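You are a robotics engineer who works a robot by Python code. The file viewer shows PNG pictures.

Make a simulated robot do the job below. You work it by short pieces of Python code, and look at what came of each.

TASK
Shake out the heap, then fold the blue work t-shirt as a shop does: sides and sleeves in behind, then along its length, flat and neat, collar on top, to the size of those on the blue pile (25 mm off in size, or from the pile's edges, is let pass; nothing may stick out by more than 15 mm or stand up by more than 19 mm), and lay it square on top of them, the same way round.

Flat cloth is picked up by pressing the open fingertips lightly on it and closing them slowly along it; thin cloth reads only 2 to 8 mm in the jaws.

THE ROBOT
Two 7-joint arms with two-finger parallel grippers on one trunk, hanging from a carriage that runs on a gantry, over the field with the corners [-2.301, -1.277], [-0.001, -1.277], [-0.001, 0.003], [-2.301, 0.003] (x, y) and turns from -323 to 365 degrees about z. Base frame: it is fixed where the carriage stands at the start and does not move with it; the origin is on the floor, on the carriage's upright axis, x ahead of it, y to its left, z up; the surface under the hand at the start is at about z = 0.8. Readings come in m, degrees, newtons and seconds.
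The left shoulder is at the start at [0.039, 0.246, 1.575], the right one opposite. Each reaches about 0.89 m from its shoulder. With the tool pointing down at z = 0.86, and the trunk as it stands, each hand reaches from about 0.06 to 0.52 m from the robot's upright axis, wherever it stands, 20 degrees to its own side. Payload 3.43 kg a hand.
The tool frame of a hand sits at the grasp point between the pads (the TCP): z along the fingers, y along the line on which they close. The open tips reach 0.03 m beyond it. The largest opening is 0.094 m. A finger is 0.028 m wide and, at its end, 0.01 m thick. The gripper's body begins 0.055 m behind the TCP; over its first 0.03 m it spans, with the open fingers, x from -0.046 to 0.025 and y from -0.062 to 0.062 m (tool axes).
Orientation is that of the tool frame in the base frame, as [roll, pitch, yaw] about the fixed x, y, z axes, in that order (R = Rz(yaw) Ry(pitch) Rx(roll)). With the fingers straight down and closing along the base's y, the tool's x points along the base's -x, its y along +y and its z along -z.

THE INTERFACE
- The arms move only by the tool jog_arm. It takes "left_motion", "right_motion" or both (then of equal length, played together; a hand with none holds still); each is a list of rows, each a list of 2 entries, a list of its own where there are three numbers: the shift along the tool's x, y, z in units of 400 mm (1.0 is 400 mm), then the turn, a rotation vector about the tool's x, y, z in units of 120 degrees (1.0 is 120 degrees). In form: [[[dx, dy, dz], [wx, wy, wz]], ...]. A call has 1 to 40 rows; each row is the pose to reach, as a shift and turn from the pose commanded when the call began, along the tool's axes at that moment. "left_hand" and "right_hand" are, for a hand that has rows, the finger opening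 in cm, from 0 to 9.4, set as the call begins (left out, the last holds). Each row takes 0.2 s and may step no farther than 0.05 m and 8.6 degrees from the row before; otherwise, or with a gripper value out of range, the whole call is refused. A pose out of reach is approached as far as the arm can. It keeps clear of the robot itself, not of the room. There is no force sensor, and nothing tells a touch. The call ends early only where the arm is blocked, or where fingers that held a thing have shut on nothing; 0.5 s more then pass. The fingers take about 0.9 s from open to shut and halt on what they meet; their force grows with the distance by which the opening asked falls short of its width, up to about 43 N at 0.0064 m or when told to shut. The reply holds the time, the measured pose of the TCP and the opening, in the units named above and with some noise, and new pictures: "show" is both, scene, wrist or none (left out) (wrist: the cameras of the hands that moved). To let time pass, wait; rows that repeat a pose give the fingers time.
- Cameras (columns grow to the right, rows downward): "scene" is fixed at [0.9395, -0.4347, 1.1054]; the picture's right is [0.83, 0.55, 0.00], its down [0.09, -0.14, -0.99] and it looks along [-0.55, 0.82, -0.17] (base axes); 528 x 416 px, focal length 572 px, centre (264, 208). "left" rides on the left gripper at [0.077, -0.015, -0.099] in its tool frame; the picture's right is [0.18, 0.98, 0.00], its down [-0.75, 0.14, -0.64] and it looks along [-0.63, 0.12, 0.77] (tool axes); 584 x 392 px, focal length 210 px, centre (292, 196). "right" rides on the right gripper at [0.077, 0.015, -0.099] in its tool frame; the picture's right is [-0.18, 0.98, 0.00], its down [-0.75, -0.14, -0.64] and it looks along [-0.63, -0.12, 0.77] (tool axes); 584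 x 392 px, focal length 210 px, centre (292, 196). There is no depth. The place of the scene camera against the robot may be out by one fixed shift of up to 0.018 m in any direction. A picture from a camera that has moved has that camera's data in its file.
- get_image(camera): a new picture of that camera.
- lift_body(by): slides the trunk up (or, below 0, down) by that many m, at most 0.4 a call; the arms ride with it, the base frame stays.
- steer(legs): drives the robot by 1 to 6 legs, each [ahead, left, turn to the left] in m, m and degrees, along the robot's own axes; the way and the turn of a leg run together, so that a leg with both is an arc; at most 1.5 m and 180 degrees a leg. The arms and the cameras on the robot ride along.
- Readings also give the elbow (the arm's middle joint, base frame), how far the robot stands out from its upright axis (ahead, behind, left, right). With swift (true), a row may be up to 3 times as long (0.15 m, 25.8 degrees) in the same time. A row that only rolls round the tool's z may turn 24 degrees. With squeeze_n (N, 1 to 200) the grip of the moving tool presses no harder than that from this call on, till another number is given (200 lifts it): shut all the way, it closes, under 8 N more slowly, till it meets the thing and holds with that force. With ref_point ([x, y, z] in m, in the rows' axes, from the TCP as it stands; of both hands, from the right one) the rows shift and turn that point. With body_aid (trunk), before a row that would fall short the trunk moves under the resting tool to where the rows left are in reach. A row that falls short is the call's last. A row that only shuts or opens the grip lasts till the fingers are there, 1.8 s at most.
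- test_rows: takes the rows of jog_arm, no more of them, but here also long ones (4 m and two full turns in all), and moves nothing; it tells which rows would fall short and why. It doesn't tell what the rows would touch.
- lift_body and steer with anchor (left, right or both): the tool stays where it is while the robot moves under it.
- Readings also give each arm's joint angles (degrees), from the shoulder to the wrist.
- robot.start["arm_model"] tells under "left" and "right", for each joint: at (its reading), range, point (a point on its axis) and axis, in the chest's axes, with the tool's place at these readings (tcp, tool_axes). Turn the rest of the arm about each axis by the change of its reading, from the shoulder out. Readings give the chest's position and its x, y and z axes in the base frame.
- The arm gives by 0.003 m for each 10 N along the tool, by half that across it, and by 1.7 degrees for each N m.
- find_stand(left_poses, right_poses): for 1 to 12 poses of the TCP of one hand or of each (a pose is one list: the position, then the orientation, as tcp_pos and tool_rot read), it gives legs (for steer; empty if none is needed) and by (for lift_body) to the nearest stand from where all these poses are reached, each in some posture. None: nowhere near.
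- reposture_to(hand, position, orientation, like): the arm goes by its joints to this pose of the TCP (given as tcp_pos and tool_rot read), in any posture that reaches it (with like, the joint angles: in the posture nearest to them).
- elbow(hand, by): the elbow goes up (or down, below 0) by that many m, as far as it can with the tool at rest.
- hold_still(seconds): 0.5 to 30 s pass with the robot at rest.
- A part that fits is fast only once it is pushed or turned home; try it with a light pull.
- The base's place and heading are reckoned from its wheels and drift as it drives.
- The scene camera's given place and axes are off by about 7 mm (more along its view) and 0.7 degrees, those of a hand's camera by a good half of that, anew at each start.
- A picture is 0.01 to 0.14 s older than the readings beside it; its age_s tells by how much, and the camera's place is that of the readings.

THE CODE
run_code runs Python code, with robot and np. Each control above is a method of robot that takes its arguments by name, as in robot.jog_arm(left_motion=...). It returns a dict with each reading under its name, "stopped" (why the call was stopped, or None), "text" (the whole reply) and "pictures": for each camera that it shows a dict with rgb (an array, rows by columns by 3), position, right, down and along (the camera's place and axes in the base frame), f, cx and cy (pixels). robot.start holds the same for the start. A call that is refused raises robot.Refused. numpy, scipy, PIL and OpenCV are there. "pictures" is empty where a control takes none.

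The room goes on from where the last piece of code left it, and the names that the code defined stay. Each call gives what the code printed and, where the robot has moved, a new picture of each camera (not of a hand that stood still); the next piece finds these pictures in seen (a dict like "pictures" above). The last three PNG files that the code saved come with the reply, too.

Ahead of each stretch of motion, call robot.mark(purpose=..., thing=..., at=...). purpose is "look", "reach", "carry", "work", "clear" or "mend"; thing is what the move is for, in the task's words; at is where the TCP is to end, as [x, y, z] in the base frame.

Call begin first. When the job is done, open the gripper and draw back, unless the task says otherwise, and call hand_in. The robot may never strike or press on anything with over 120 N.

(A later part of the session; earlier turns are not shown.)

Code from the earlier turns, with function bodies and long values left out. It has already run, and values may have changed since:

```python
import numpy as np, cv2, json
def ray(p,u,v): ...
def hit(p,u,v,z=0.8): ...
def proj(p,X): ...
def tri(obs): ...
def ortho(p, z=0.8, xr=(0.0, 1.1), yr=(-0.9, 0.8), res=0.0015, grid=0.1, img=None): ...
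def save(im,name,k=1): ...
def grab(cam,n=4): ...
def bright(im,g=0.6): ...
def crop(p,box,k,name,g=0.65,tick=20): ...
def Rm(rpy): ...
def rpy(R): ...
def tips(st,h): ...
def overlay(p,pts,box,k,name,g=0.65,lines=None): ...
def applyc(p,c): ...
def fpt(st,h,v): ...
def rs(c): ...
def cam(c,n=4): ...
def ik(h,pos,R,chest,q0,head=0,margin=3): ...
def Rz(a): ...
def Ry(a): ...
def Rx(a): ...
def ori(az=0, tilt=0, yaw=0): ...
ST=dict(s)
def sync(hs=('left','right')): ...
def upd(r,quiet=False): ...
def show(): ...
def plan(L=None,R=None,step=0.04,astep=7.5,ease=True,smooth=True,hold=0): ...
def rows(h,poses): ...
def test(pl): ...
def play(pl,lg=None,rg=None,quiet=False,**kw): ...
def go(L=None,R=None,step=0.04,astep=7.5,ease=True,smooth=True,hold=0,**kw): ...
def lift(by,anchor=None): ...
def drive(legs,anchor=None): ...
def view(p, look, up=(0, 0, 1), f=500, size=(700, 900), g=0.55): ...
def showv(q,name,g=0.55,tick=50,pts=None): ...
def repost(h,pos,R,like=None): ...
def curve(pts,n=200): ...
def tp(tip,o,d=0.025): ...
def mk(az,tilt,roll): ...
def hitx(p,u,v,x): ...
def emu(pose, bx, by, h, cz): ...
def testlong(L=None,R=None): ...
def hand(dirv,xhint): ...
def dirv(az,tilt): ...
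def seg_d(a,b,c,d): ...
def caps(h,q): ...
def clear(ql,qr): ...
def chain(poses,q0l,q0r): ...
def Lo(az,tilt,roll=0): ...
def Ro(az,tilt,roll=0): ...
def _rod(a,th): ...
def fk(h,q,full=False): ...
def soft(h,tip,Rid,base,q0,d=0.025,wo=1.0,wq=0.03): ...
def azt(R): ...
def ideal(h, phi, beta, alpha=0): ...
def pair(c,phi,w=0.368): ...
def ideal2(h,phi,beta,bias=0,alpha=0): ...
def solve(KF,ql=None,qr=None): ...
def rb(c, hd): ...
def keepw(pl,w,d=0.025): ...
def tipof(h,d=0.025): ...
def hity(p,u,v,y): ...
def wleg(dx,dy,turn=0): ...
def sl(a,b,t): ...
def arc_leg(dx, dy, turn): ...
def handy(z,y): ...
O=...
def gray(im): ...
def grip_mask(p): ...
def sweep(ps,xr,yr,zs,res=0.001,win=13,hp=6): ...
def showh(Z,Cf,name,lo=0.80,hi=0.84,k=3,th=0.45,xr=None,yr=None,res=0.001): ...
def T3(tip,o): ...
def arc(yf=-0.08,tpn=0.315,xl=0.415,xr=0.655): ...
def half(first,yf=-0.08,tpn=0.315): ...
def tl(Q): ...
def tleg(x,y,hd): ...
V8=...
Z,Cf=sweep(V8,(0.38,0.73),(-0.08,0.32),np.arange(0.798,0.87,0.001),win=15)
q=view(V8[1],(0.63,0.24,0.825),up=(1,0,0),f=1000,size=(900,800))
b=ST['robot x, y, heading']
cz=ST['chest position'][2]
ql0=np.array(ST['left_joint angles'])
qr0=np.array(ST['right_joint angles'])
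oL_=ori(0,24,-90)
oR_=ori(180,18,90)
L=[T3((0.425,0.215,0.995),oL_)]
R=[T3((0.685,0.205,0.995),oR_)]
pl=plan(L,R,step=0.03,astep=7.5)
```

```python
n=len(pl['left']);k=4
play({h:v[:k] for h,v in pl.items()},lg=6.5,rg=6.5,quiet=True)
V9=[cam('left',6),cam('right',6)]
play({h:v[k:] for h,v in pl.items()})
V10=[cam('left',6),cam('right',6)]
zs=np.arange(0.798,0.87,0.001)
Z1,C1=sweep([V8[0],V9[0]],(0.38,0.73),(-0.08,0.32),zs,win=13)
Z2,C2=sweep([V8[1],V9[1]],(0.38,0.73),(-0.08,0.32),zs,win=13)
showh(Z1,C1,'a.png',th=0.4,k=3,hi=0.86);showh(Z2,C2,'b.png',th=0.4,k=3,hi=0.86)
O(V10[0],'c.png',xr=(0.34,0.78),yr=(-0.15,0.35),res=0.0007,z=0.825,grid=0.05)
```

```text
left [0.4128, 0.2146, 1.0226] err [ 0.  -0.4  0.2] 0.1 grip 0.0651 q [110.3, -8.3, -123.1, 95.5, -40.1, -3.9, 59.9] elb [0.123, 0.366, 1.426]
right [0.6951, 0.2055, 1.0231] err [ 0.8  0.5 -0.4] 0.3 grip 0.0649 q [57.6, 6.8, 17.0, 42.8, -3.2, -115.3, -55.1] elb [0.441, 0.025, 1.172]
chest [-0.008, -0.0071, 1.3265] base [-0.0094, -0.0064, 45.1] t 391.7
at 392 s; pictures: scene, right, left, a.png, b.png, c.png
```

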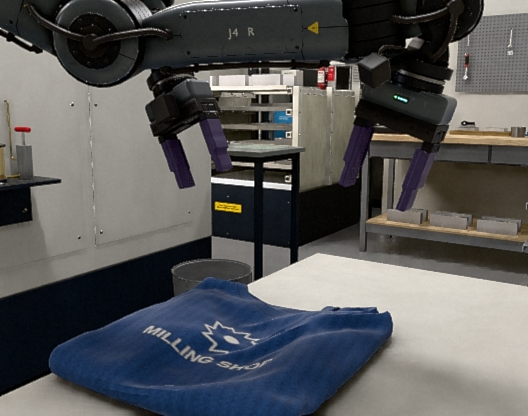

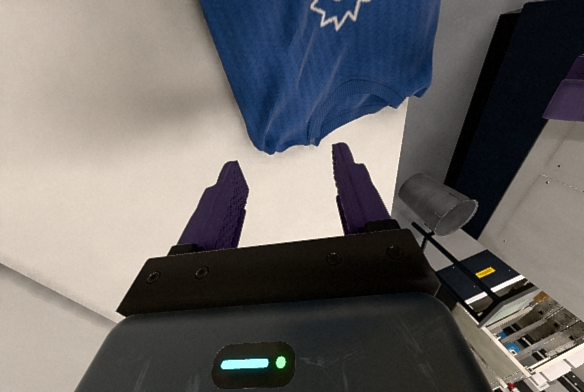

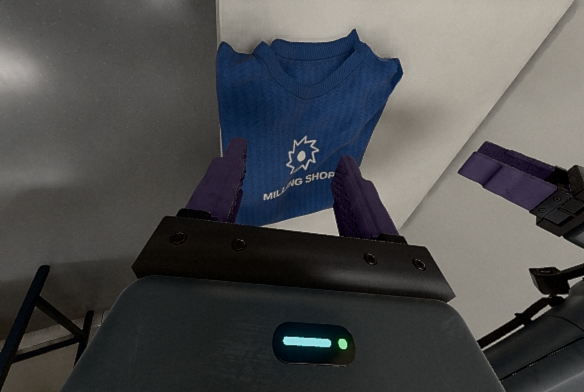

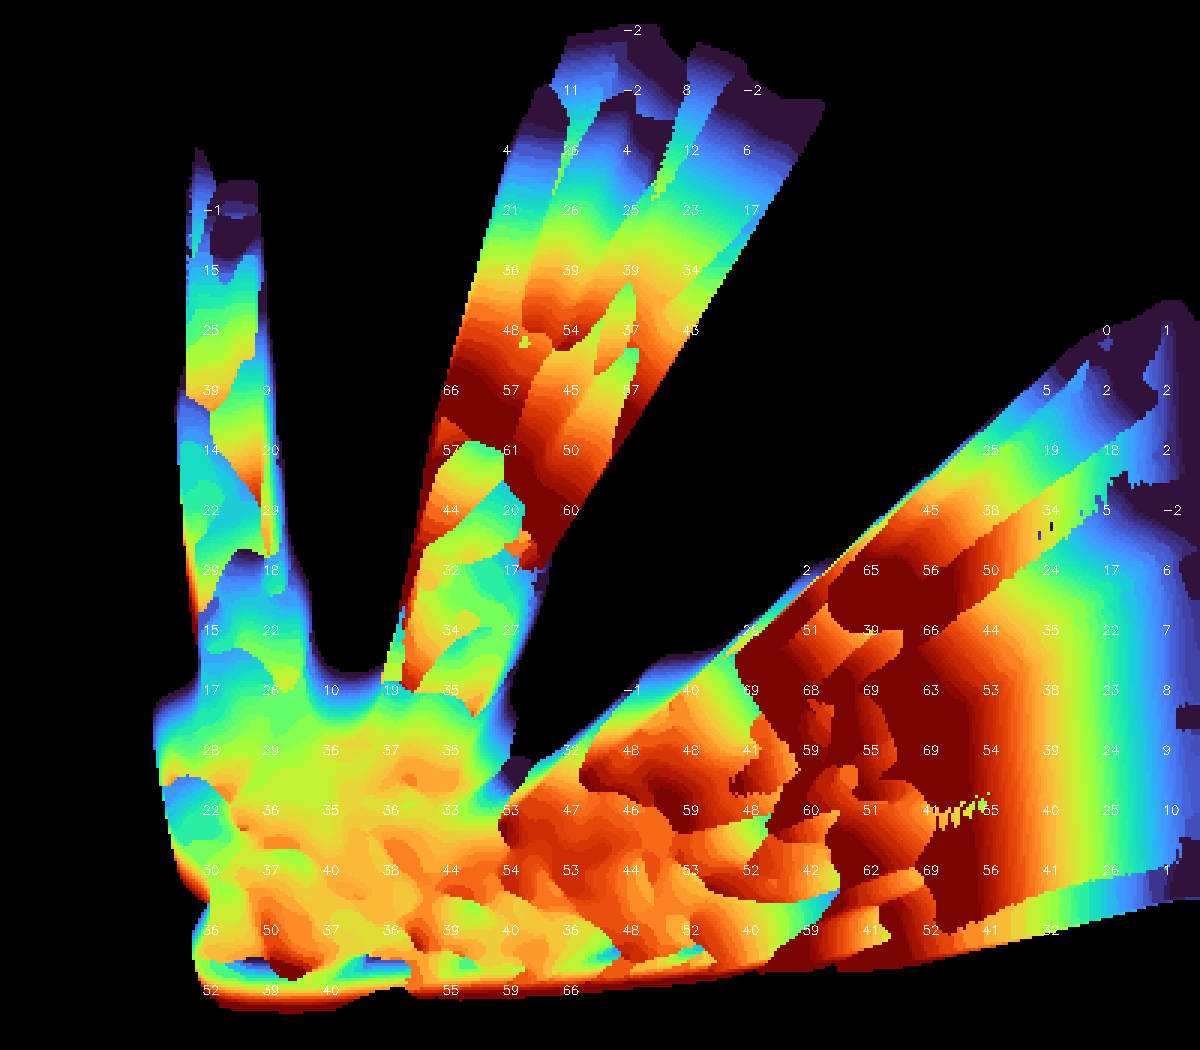

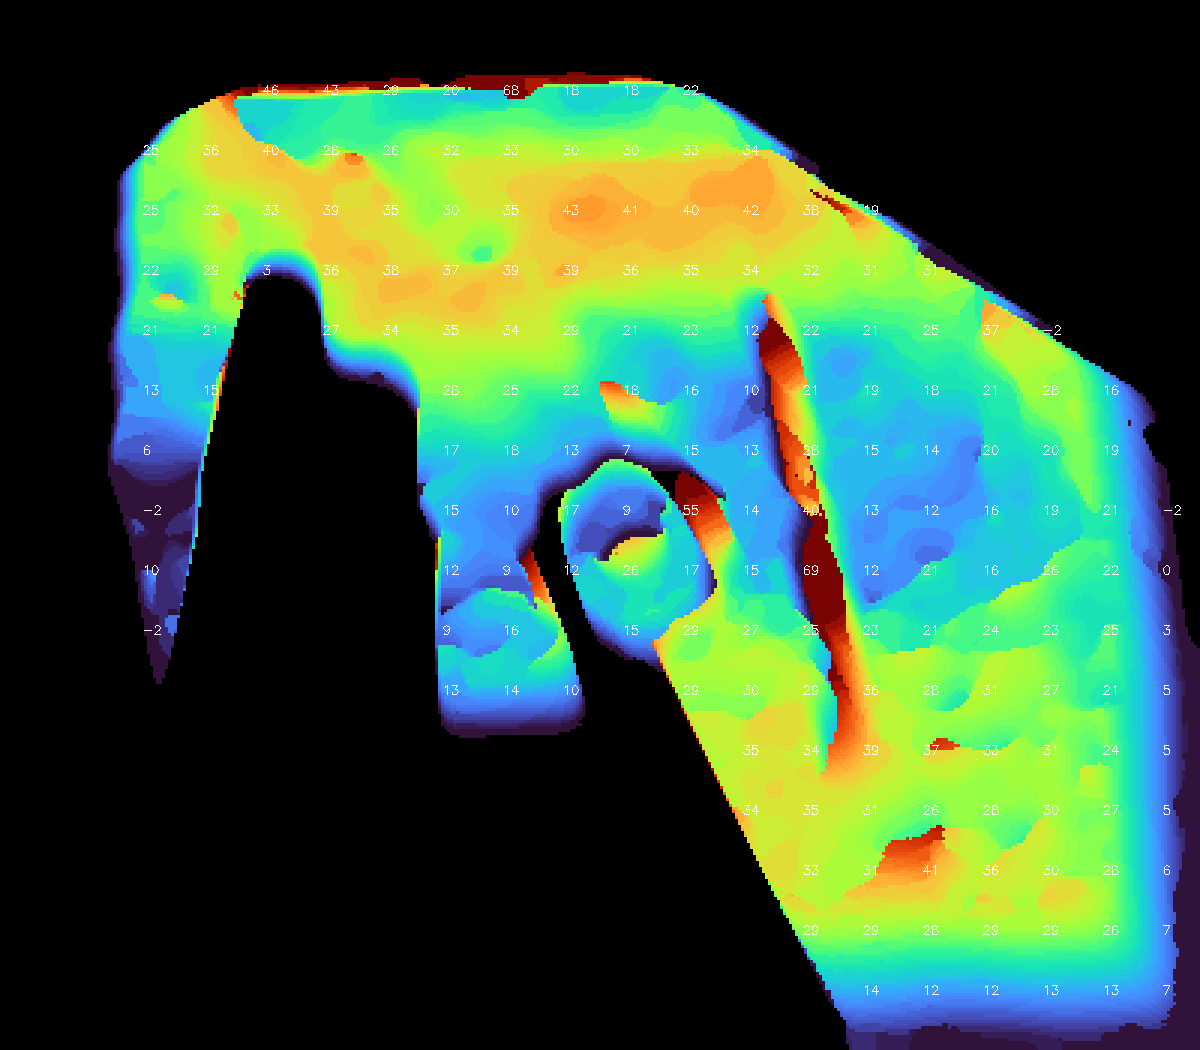

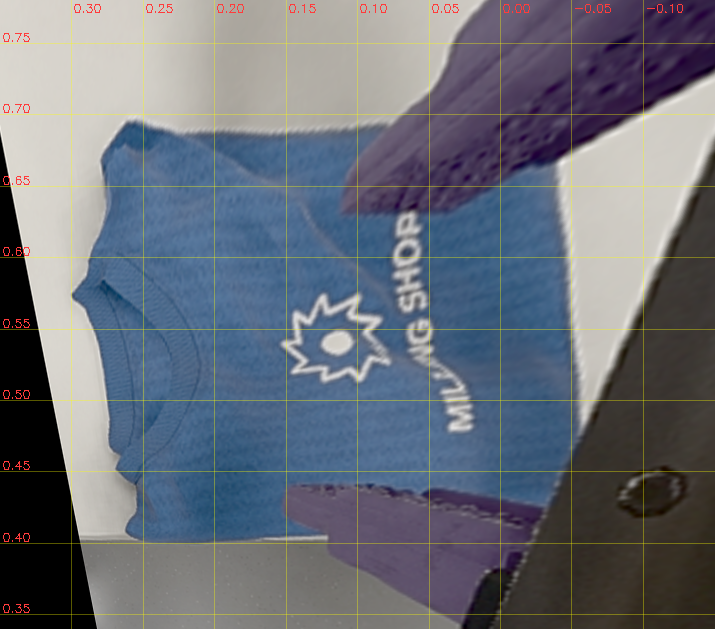

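```python
lift(-0.12)
V11=[cam('left',6),cam('right',6),cam('scene',6)]
q=view(V11[0],(0.45,0.22,0.82),up=(0,0,1),f=600,size=(900,700));showv(q,'a.png')
O(V11[0],'b.png',xr=(0.36,0.56),yr=(0.1,0.32),res=0.0003,z=0.825,grid=0.02)
O(V11[1],'c.png',xr=(0.58,0.76),yr=(0.1,0.32),res=0.0003,z=0.82,grid=0.02)
print(V11[0]['position'],V11[1]['position'])
```

```text
left [0.413, 0.2149, 0.9028] err [0. 0. 0.] 0.0 grip 0.0651 q [110.2, -8.4, -123.2, 95.5, -40.0, -4.0, 59.9] elb [0.123, 0.366, 1.306]
right [0.6954, 0.2059, 0.9035] err [0. 0. 0.] 0.0 grip 0.0649 q [57.7, 6.7, 18.3, 42.5, -6.4, -115.1, -52.5] elb [0.441, 0.025, 1.054]
chest [-0.0077, -0.007, 1.2081] base [-0.0093, -0.0064, 45.1] t 393.7
[0.35865322 0.29346423 0.98845247] [0.70874626 0.12657905 1.00241729]
at 394 s; pictures: scene, right, left, a.png, b.png, c.png
```

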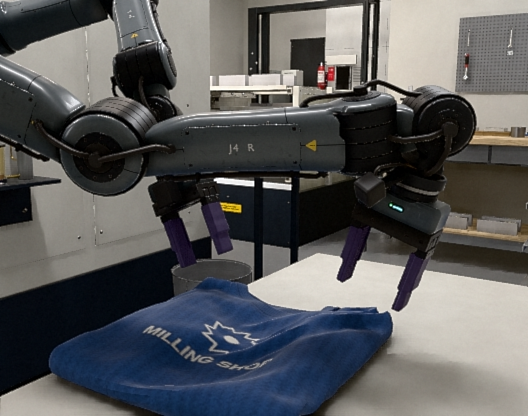

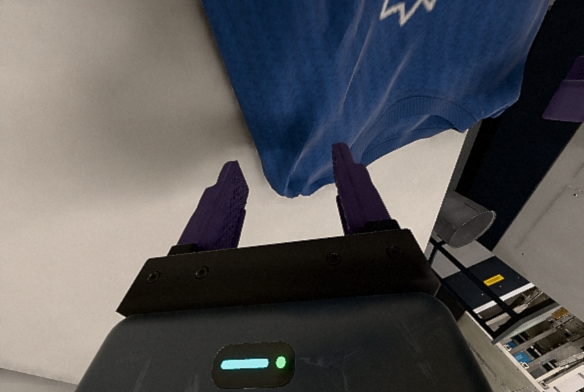

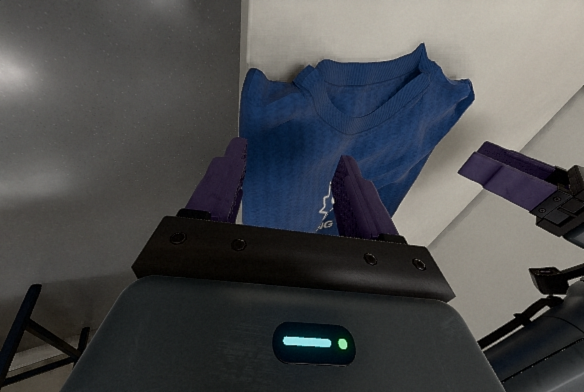

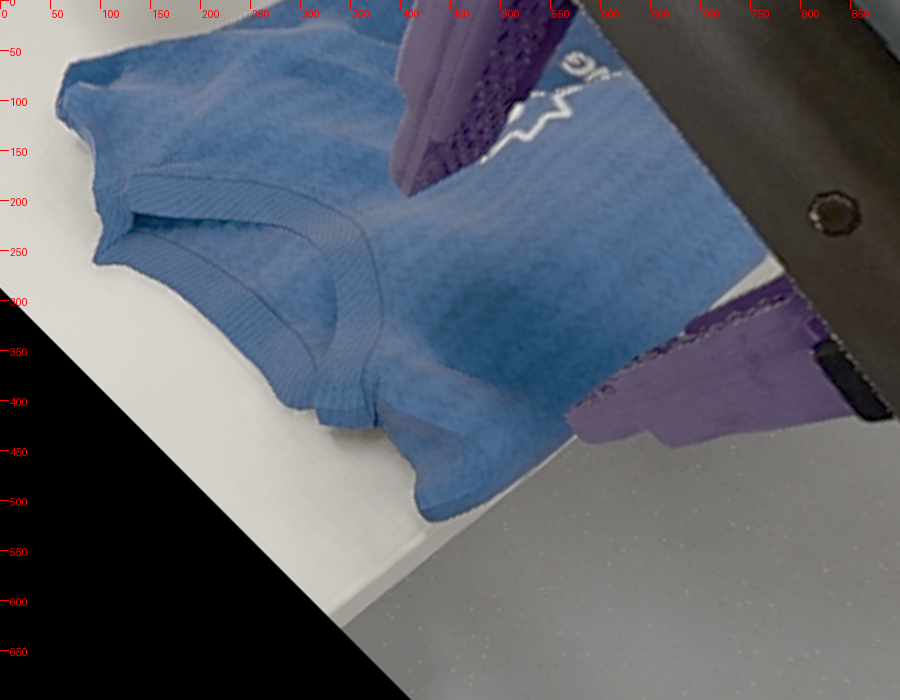

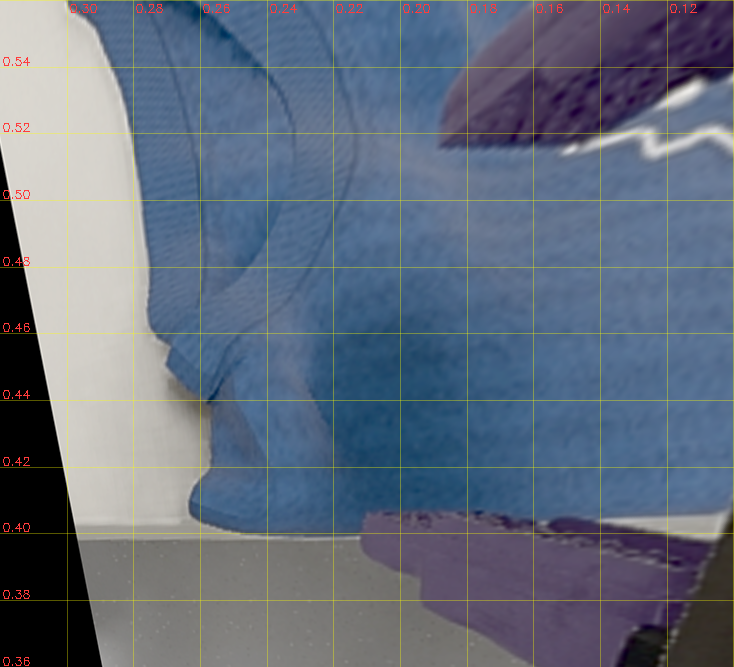

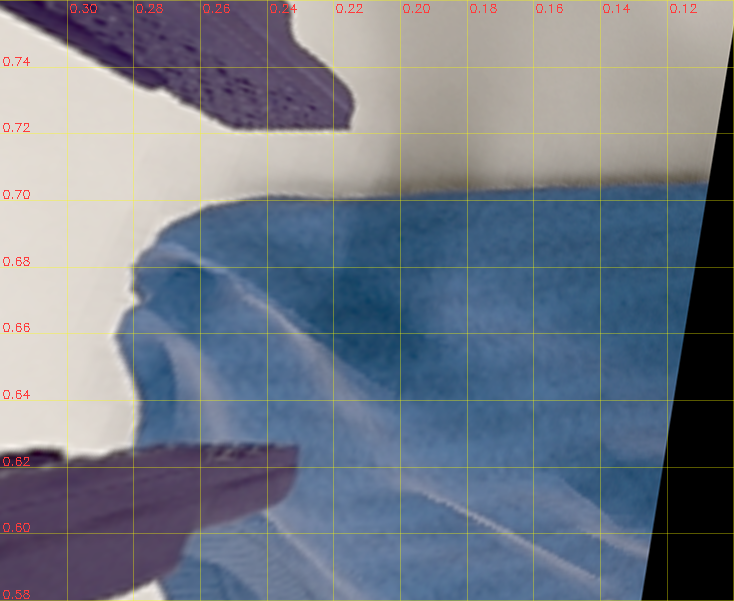

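```python
def scoop(xo,zo,w,y,o,sg):
    # xo,zo: inner face of the outer fingertip; sg=+1 near side, -1 far side
    a=np.arccos(-o[2,2]);c=np.array([xo+sg*w/2*np.cos(a),y,zo+w/2*np.sin(a)])
    return T3(c,o)
yL,yR=0.208,0.197
SL=[scoop(0.396,0.806,0.065,yL,oL_,1),scoop(0.417,0.8035,0.044,yL,oL_,1),scoop(0.433,0.8025,0.025,yL,oL_,1),scoop(0.444,0.8025,0.011,yL,oL_,1)]
SR=[scoop(0.71,0.804,0.065,yR,oR_,-1),scoop(0.693,0.8025,0.044,yR,oR_,-1),scoop(0.676,0.802,0.025,yR,oR_,-1),scoop(0.663,0.8025,0.011,yR,oR_,-1)]
pl=plan([(SL[0][0]+[-0.006,0,0.022],oL_),SL[0]],[(SR[0][0]+[0.003,0,0.022],oR_),SR[0]],step=0.018)
r=test(pl);print(testlong(SL,SR))
if 'every row' in r['text']:
    play(pl)
    pl_=cam('left',6);pr_=cam('right',6);ps_=cam('scene',6)
    crop(pl_,(130,0,460,250),3,'a.png',g=0.5);crop(pr_,(130,0,460,250),3,'b.png',g=0.5);crop(ps_,(140,220,440,416),3.5,'c.png',g=0.55)
```

```text
5 rows: every row is in reach
every row is in reach
left [0.4132, 0.2079, 0.8468] err [-0.3 -0.1  0.2] 0.1 grip 0.0651 q [99.2, -8.2, -121.6, 90.7, -42.9, -10.7, 53.7] elb [0.132, 0.376, 1.243]
right [0.688, 0.1968, 0.8421] err [-0.4 -0.2 -0.5] 0.3 grip 0.0649 q [54.0, 7.0, 18.8, 39.5, -6.9, -109.2, -53.2] elb [0.435, 0.015, 1.0329]
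chest [-0.008, -0.0071, 1.2064] base [-0.0094, -0.0064, 45.1] t 395.2
at 395 s; pictures: scene, right, left, a.png, b.png, c.png
```

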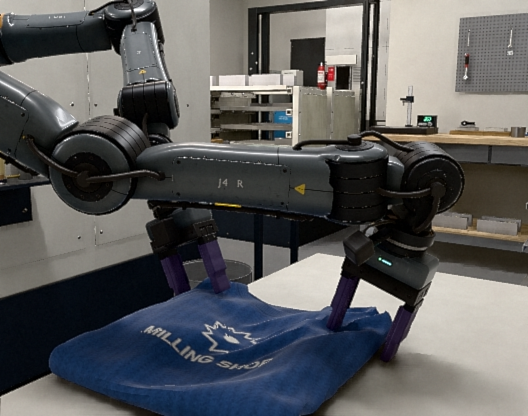

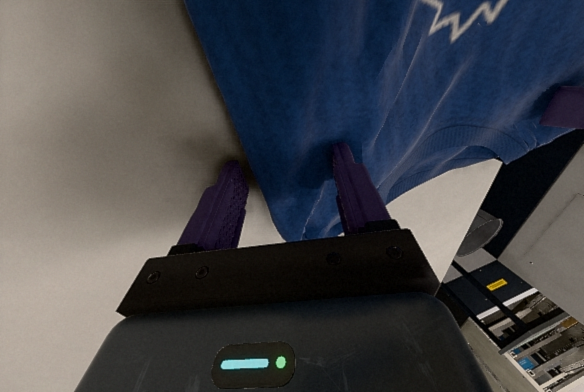

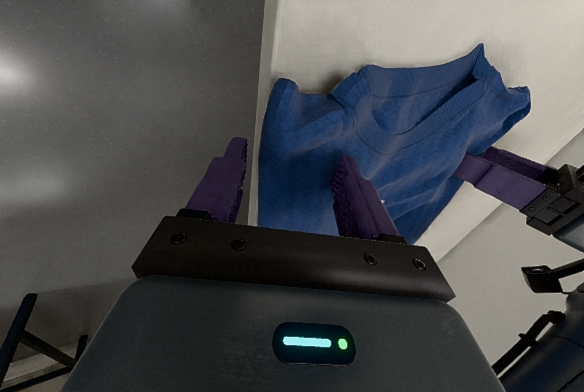

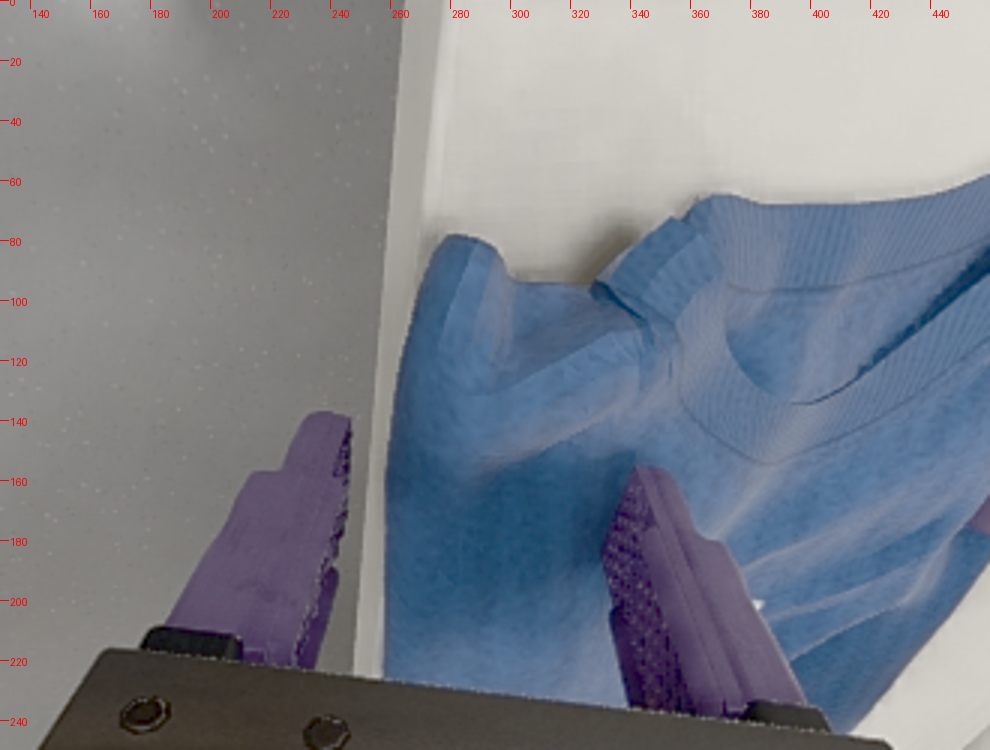

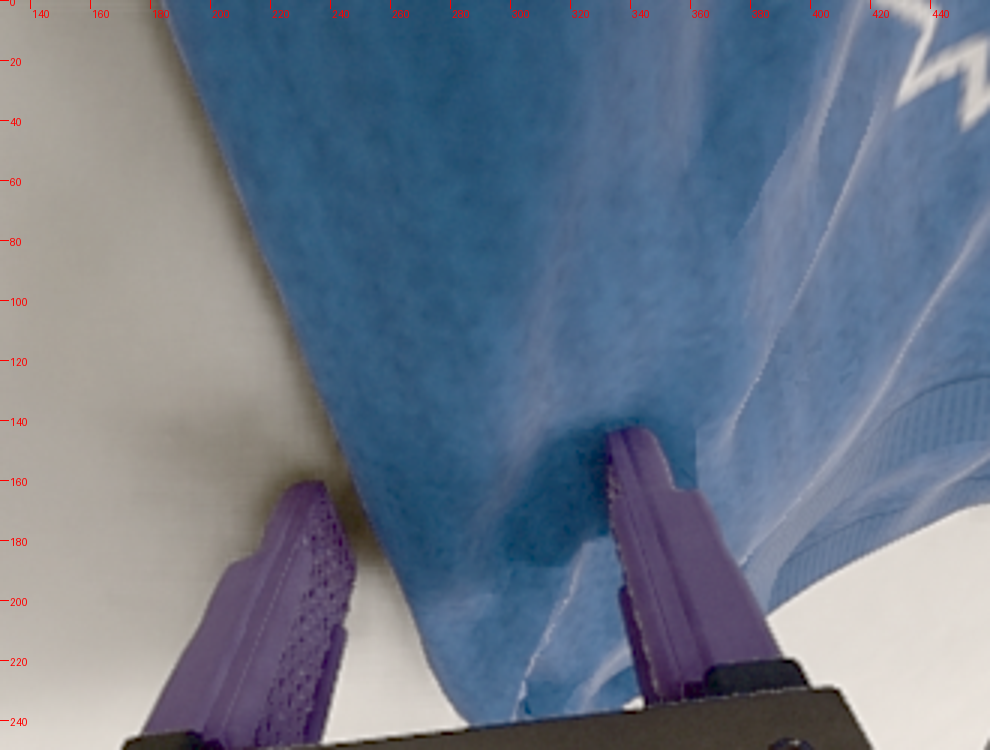

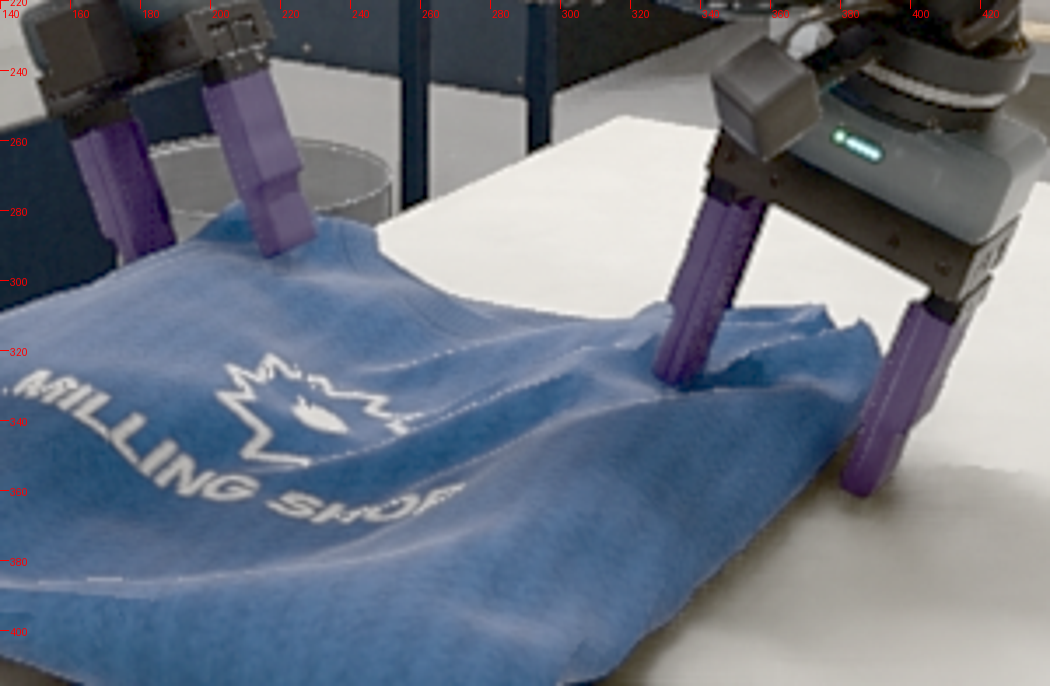

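```python
go(L=[SL[1]],R=[SR[1]],step=0.008,ease=False,lg=4.4,rg=4.4)
go(L=[SL[2]],R=[SR[2]],step=0.006,ease=False,lg=2.5,rg=2.5)
pl_=cam('left',6);pr_=cam('right',6);ps_=cam('scene',6)
crop(pl_,(130,0,460,250),3,'a.png',g=0.5);crop(pr_,(130,0,460,250),3,'b.png',g=0.5);crop(ps_,(140,220,440,416),3.5,'c.png',g=0.55)
```

```text
left [0.4252, 0.2077, 0.8402] err [ 0.3 -0.3  0.3] 0.1 grip 0.044 q [97.0, -9.1, -120.8, 87.0, -43.6, -10.4, 51.3] elb [0.135, 0.372, 1.231]
right [0.6816, 0.1969, 0.8387] err [ 0.3 -0.1  0.9] 0.2 grip 0.044 q [52.2, 6.2, 19.0, 42.3, -7.0, -110.0, -52.9] elb [0.428, 0.015, 1.024]
chest [-0.0078, -0.0071, 1.2064] base [-0.0094, -0.0064, 45.1] t 396.0
left [0.4195, 0.2076, 0.8363] err [-12.7  -0.4   1.3] 2.5 grip 0.0262 q [96.8, -9.9, -120.7, 85.5, -45.1, -7.8, 51.0] elb [0.138, 0.368, 1.229]
right [0.671, 0.1968, 0.8356] err [-2.4 -0.2  1.2] 0.2 grip 0.0242 q [50.3, 5.3, 19.2, 45.6, -7.1, -111.2, -52.7] elb [0.42, 0.015, 1.014]
chest [-0.0105, -0.0067, 1.2064] base [-0.0094, -0.0064, 45.1] t 397.5
at 398 s; pictures: scene, right, left, a.png, b.png, c.png
```

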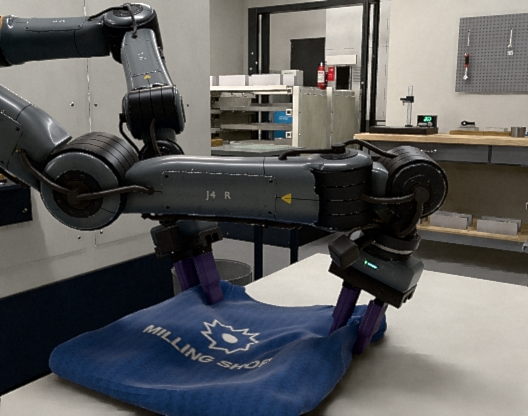

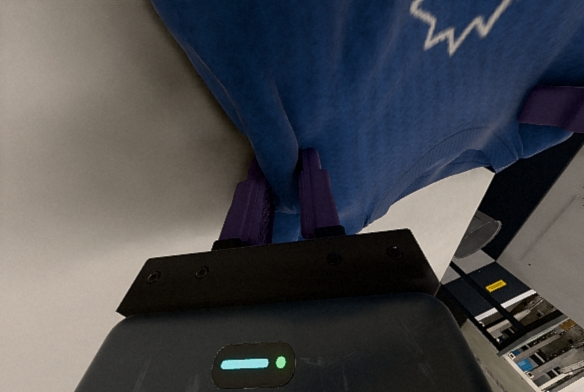

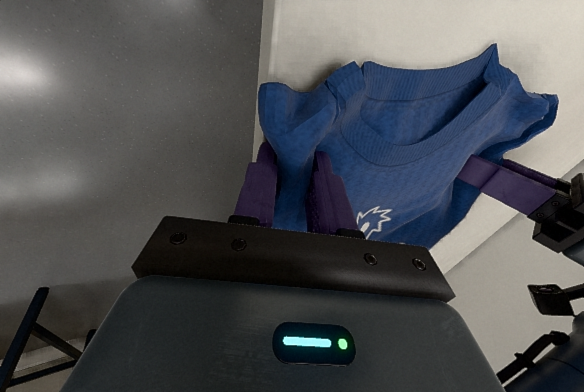

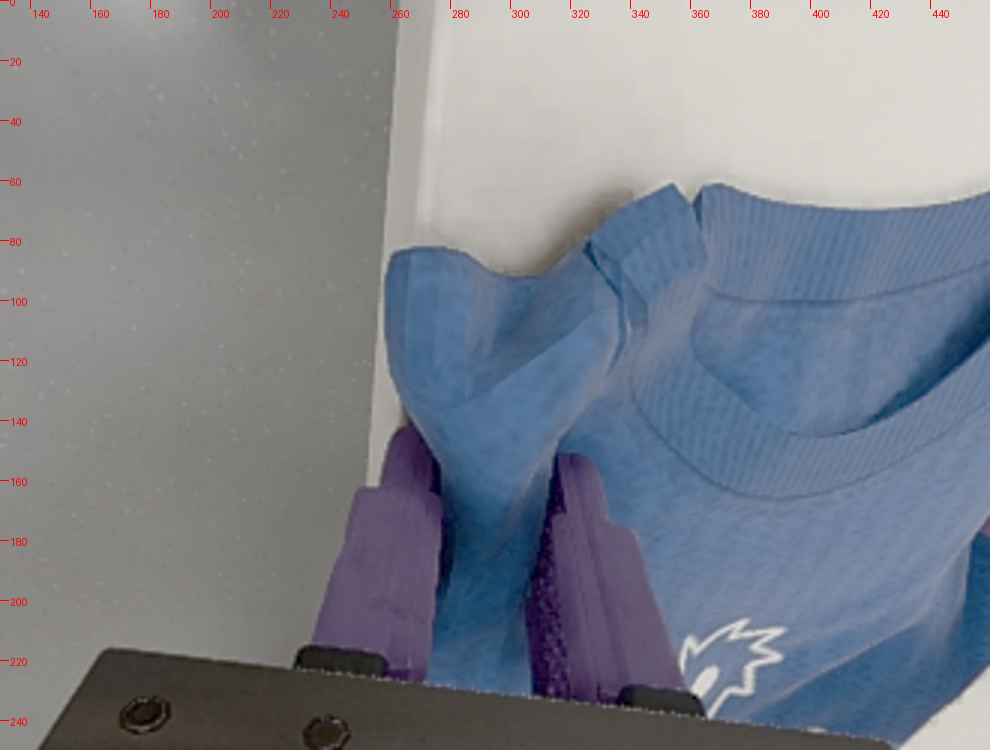

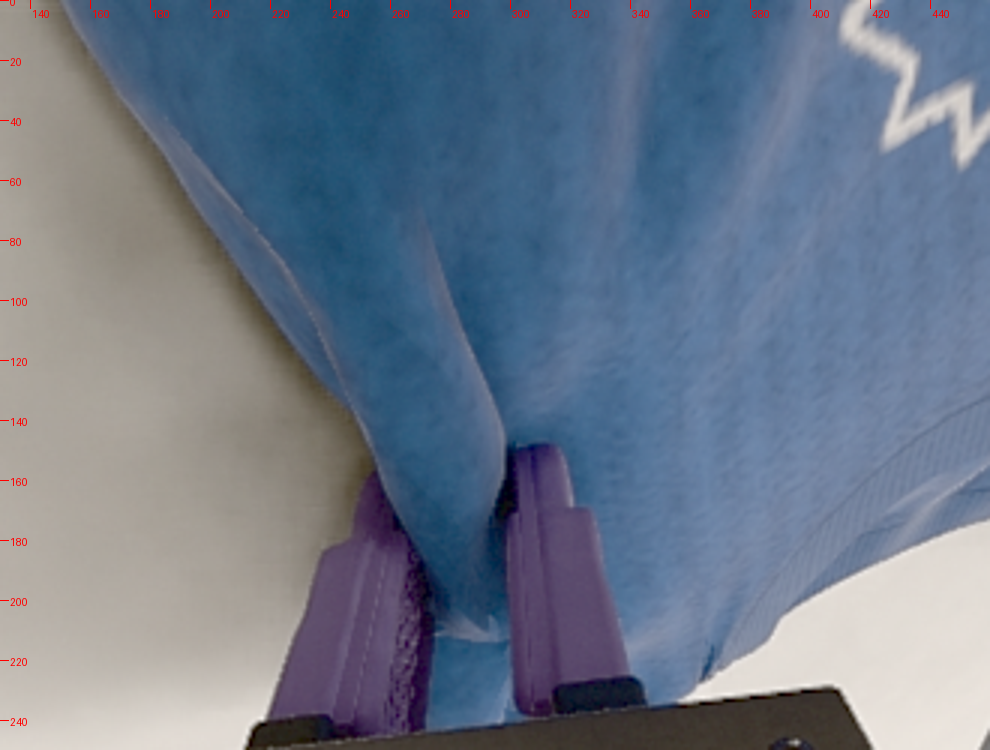

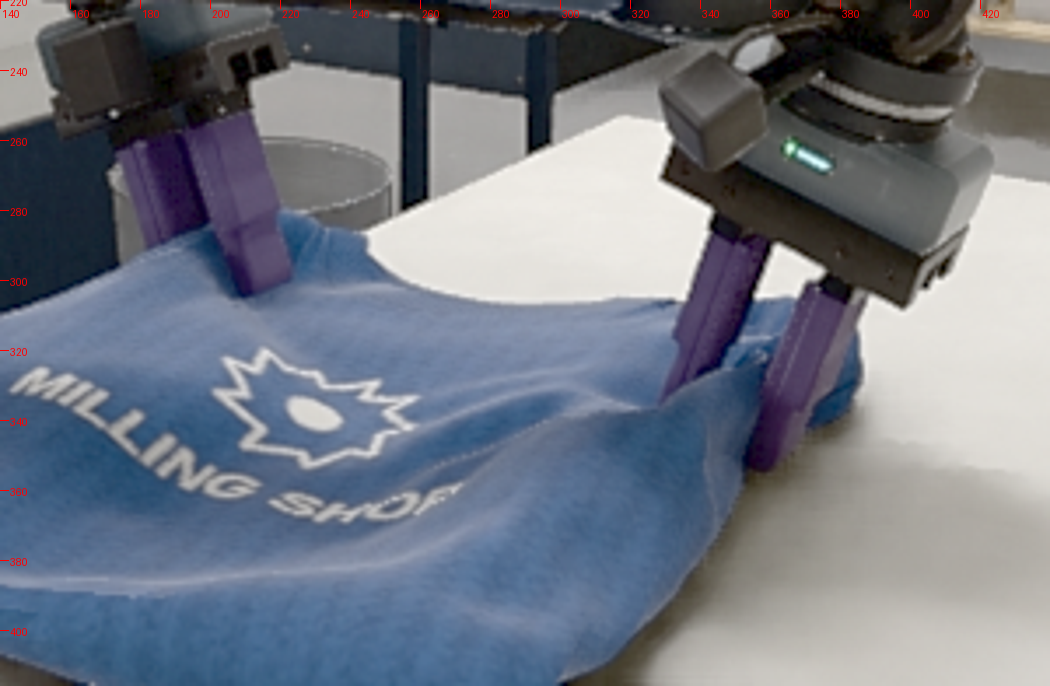

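```python
robot.mark(purpose='mend',thing='left fingertip snagged on the table edge',at=[0.432,0.208,0.839])
go(L=[(np.array([0.421,0.208,0.839]),oL_)],hold=1,ease=False)
robot.mark(purpose='reach',thing='folded blue work t-shirt: side folds at the collar end',at=[0.437,0.208,0.836])
go(L=[scoop(0.433,0.8058,0.025,yL,oL_,1)],step=0.006,ease=False)
pl_=cam('left',6)
crop(pl_,(130,0,460,250),3,'a.png',g=0.5)
```

```text
STOPPED stopped in row 2 (left hand): the held thing left the tool; the commanded pose is now the measured one
clock: 398.6
left_tcp_pos: [0.4214, 0.2079, 0.8389]
left_tool_rot: [156.0, 0.1, 89.9]
left_grip_width: 0.0238
left_joint angles: [96.8, -8.4, -120.8, 88.0, -43.5, -11.0, 51.2]
left_elbow: [0.133, 0.375, 1.23]
right_tcp_pos: [0.6737, 0.1965, 0.8365]
right_tool_rot: [161.7, -0.2, -90.0]
right_grip_width: 0.0242
right_joint angles: [50.4, 5.2, 19.3, 45.4, -7.1, -111.3, -52.7]
right_elbow: [0.42, 0.015, 1.015]
left joints allow a turn about the tool's z of: [240.0, -180.0]
trunk travel left (down, up): [-0.359, 0.422]
robot x, y, heading: [-0.0094, -0.0064, 45.1]
stands out: [0.72, 0.09, 0.31, 0.4
left [0.4214, 0.2079, 0.8389] err [ 0.4 -0.1 -0.1] 0.1 grip 0.0238 q [96.8, -8.4, -120.8, 88.0, -43.5, -11.0, 51.2] elb [0.133, 0.375, 1.23]
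right [0.6737, 0.1965, 0.8365] err [ 0.3 -0.5  2.1] 0.4 grip 0.0242 q [50.4, 5.2, 19.3, 45.4, -7.1, -111.3, -52.7] elb [0.42, 0.015, 1.015]
chest [-0.0078, -0.0071, 1.2063] base [-0.0094, -0.0064, 45.1] t 398.6
left [0.4327, 0.2079, 0.8385] err [ 0.5 -0.1  0.2] 0.1 grip 0.0238 q [96.3, -9.7, -120.7, 85.0, -43.5, -9.6, 50.1] elb [0.138, 0.369, 1.227]
right [0.6739, 0.1965, 0.8365] err [ 0.5 -0.5  2.1] 0.4 grip 0.0242 q [50.4, 5.3, 19.3, 45.3, -7.1, -111.2, -52.7] elb [0.42, 0.015, 1.015]
chest [-0.0078, -0.007, 1.2064] base [-0.0094, -0.0064, 45.1] t 399.5
at 400 s; pictures: scene, left, a.png
```

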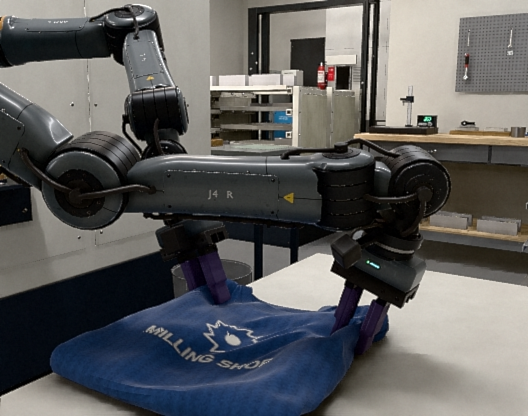

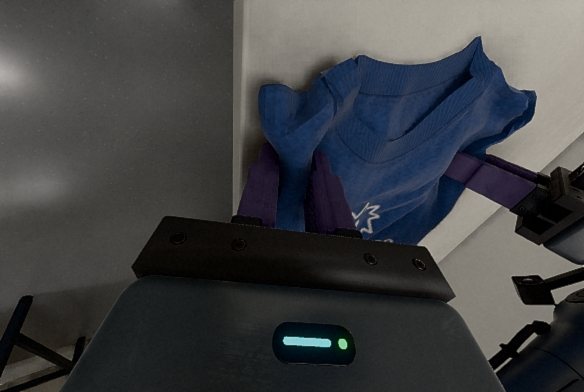

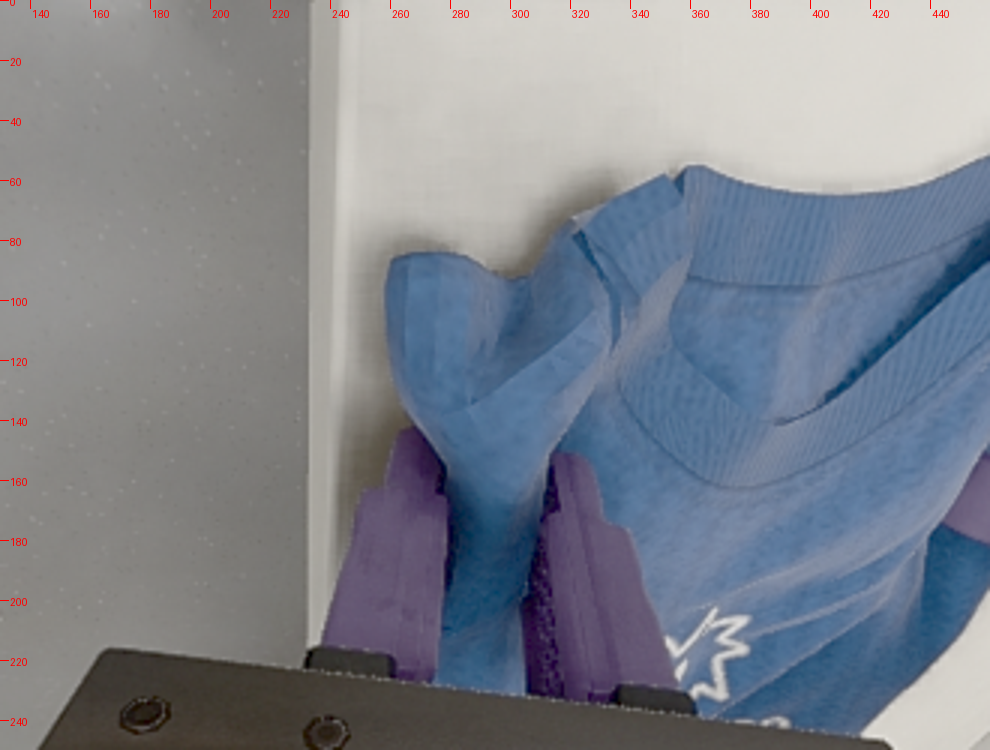

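```python
go(L=[(None,None)],R=[scoop(0.676,0.8035,0.025,yR,oR_,-1)],hold=1,ease=False,lg=0,rg=0,quiet=True)
show()
go(L=[scoop(0.439,0.8050,0.011,yL,oL_,1)],R=[scoop(0.669,0.8040,0.011,yR,oR_,-1)],hold=2,ease=False)
pl_=cam('left',6);pr_=cam('right',6);ps_=cam('scene',6)
crop(pl_,(130,0,460,250),3,'a.png',g=0.5);crop(pr_,(130,0,460,250),3,'b.png',g=0.5);crop(ps_,(140,220,440,416),3.5,'c.png',g=0.55)
```

```text
left [0.4326, 0.2079, 0.8389] err [ 0.4 -0.1  0.6] 0.2 grip 0.0081 q [96.3, -9.7, -120.6, 85.3, -43.5, -10.2, 50.2] elb [0.137, 0.369, 1.227]
right [0.6738, 0.197, 0.8394] err [0.4 0.  3.5] 0.4 grip 0.0077 q [50.3, 5.1, 19.4, 46.0, -7.2, -111.7, -52.8] elb [0.42, 0.016, 1.014]
chest [-0.0076, -0.0069, 1.2064] base [-0.0094, -0.0064, 45.1] t 401.0
left [0.4327, 0.2085, 0.8365] err [0.9 0.5 1.9] 0.3 grip 0.0081 q [96.0, -9.6, -120.8, 85.1, -43.3, -10.4, 50.0] elb [0.137, 0.37, 1.225]
right [0.6738, 0.197, 0.839] err [0.8 0.  4.8] 0.4 grip 0.0077 q [50.4, 5.1, 19.4, 45.8, -7.2, -111.6, -52.8] elb [0.42, 0.016, 1.014]
chest [-0.0074, -0.0069, 1.2064] base [-0.0094, -0.0064, 45.1] t 401.8
at 402 s; pictures: scene, right, left, a.png, b.png, c.png
```

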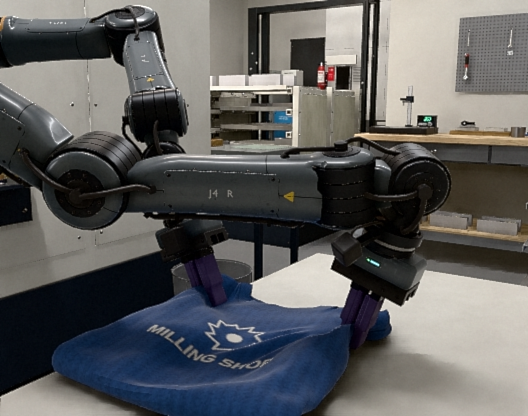

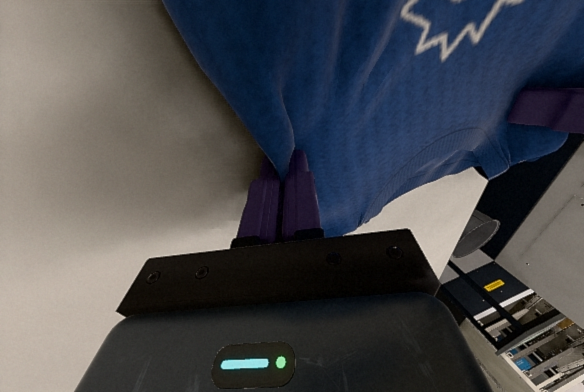

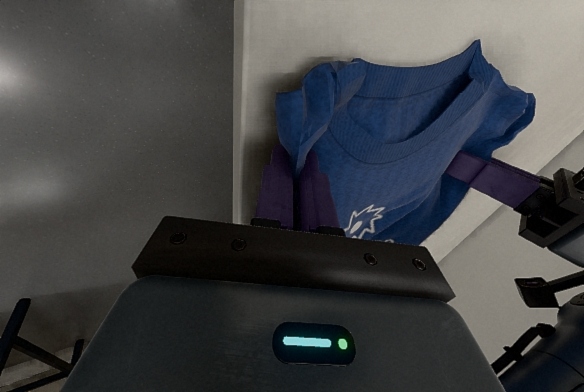

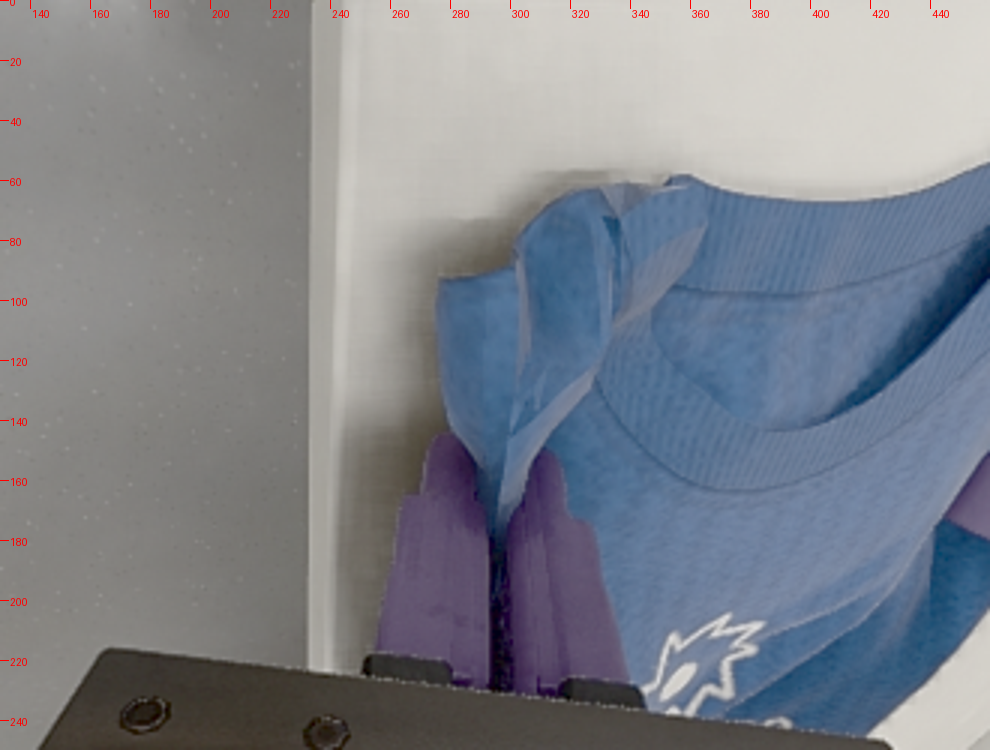

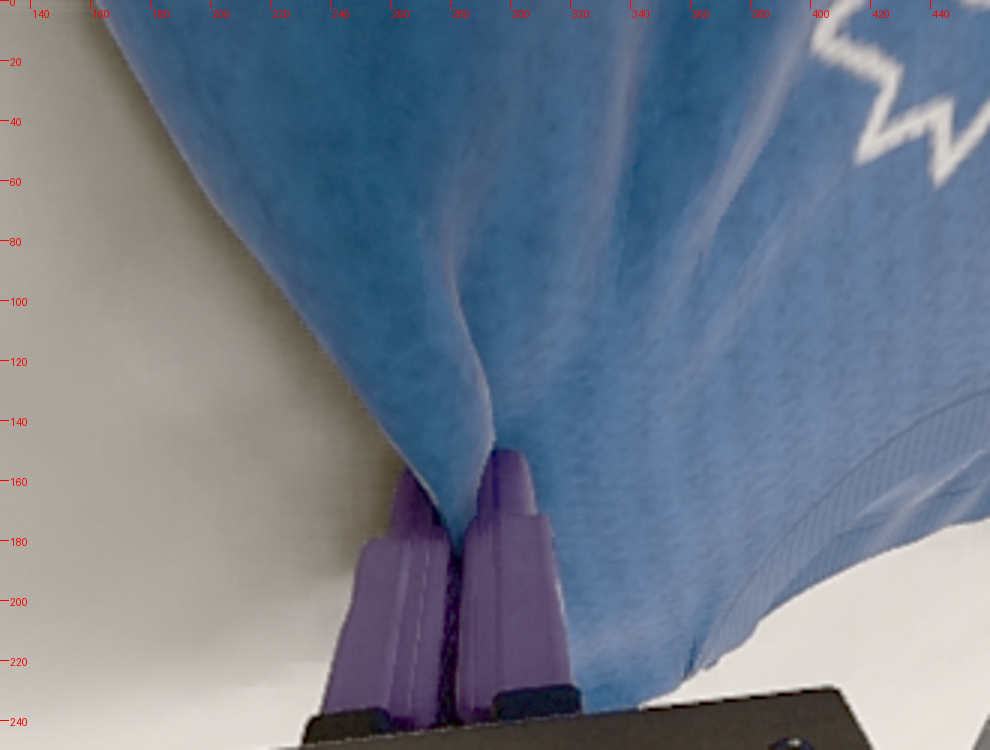

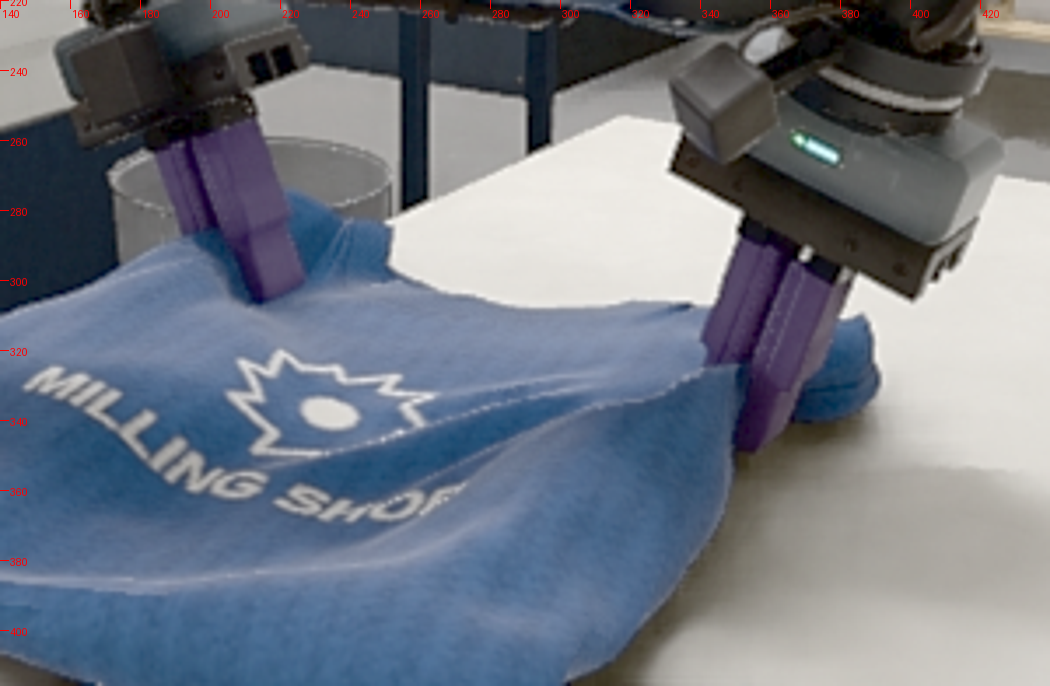

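```python
O(ps_,'b.png',xr=(0.34,0.78),yr=(-0.15,0.32),res=0.0007,z=0.815,grid=0.05)
robot.mark(purpose='carry',thing='folded blue work t-shirt onto the blue pile',at=[0.715,-0.617,0.87])
lift(0.08)
pl_=cam('left',6);pr_=cam('right',6);ps_=cam('scene',6)
crop(pl_,(130,0,560,250),2.4,'a.png',g=0.5);crop(ps_,(20,180,440,416),2.6,'c.png',g=0.55)
```

```text
left [0.4312, 0.2075, 0.9141] err [0. 0. 0.] 0.0 grip 0.0081 q [96.2, -9.9, -121.1, 84.8, -43.2, -9.5, 50.4] elb [0.138, 0.368, 1.305]
right [0.6721, 0.1962, 0.9149] err [0. 0. 0.] 0.0 grip 0.0075 q [50.1, 5.0, 20.5, 46.0, -10.3, -111.4, -50.3] elb [0.419, 0.015, 1.092]
chest [-0.0083, -0.0073, 1.2852] base [-0.0094, -0.0064, 45.1] t 403.8
at 404 s; pictures: scene, right, left, b.png, a.png, c.png
```

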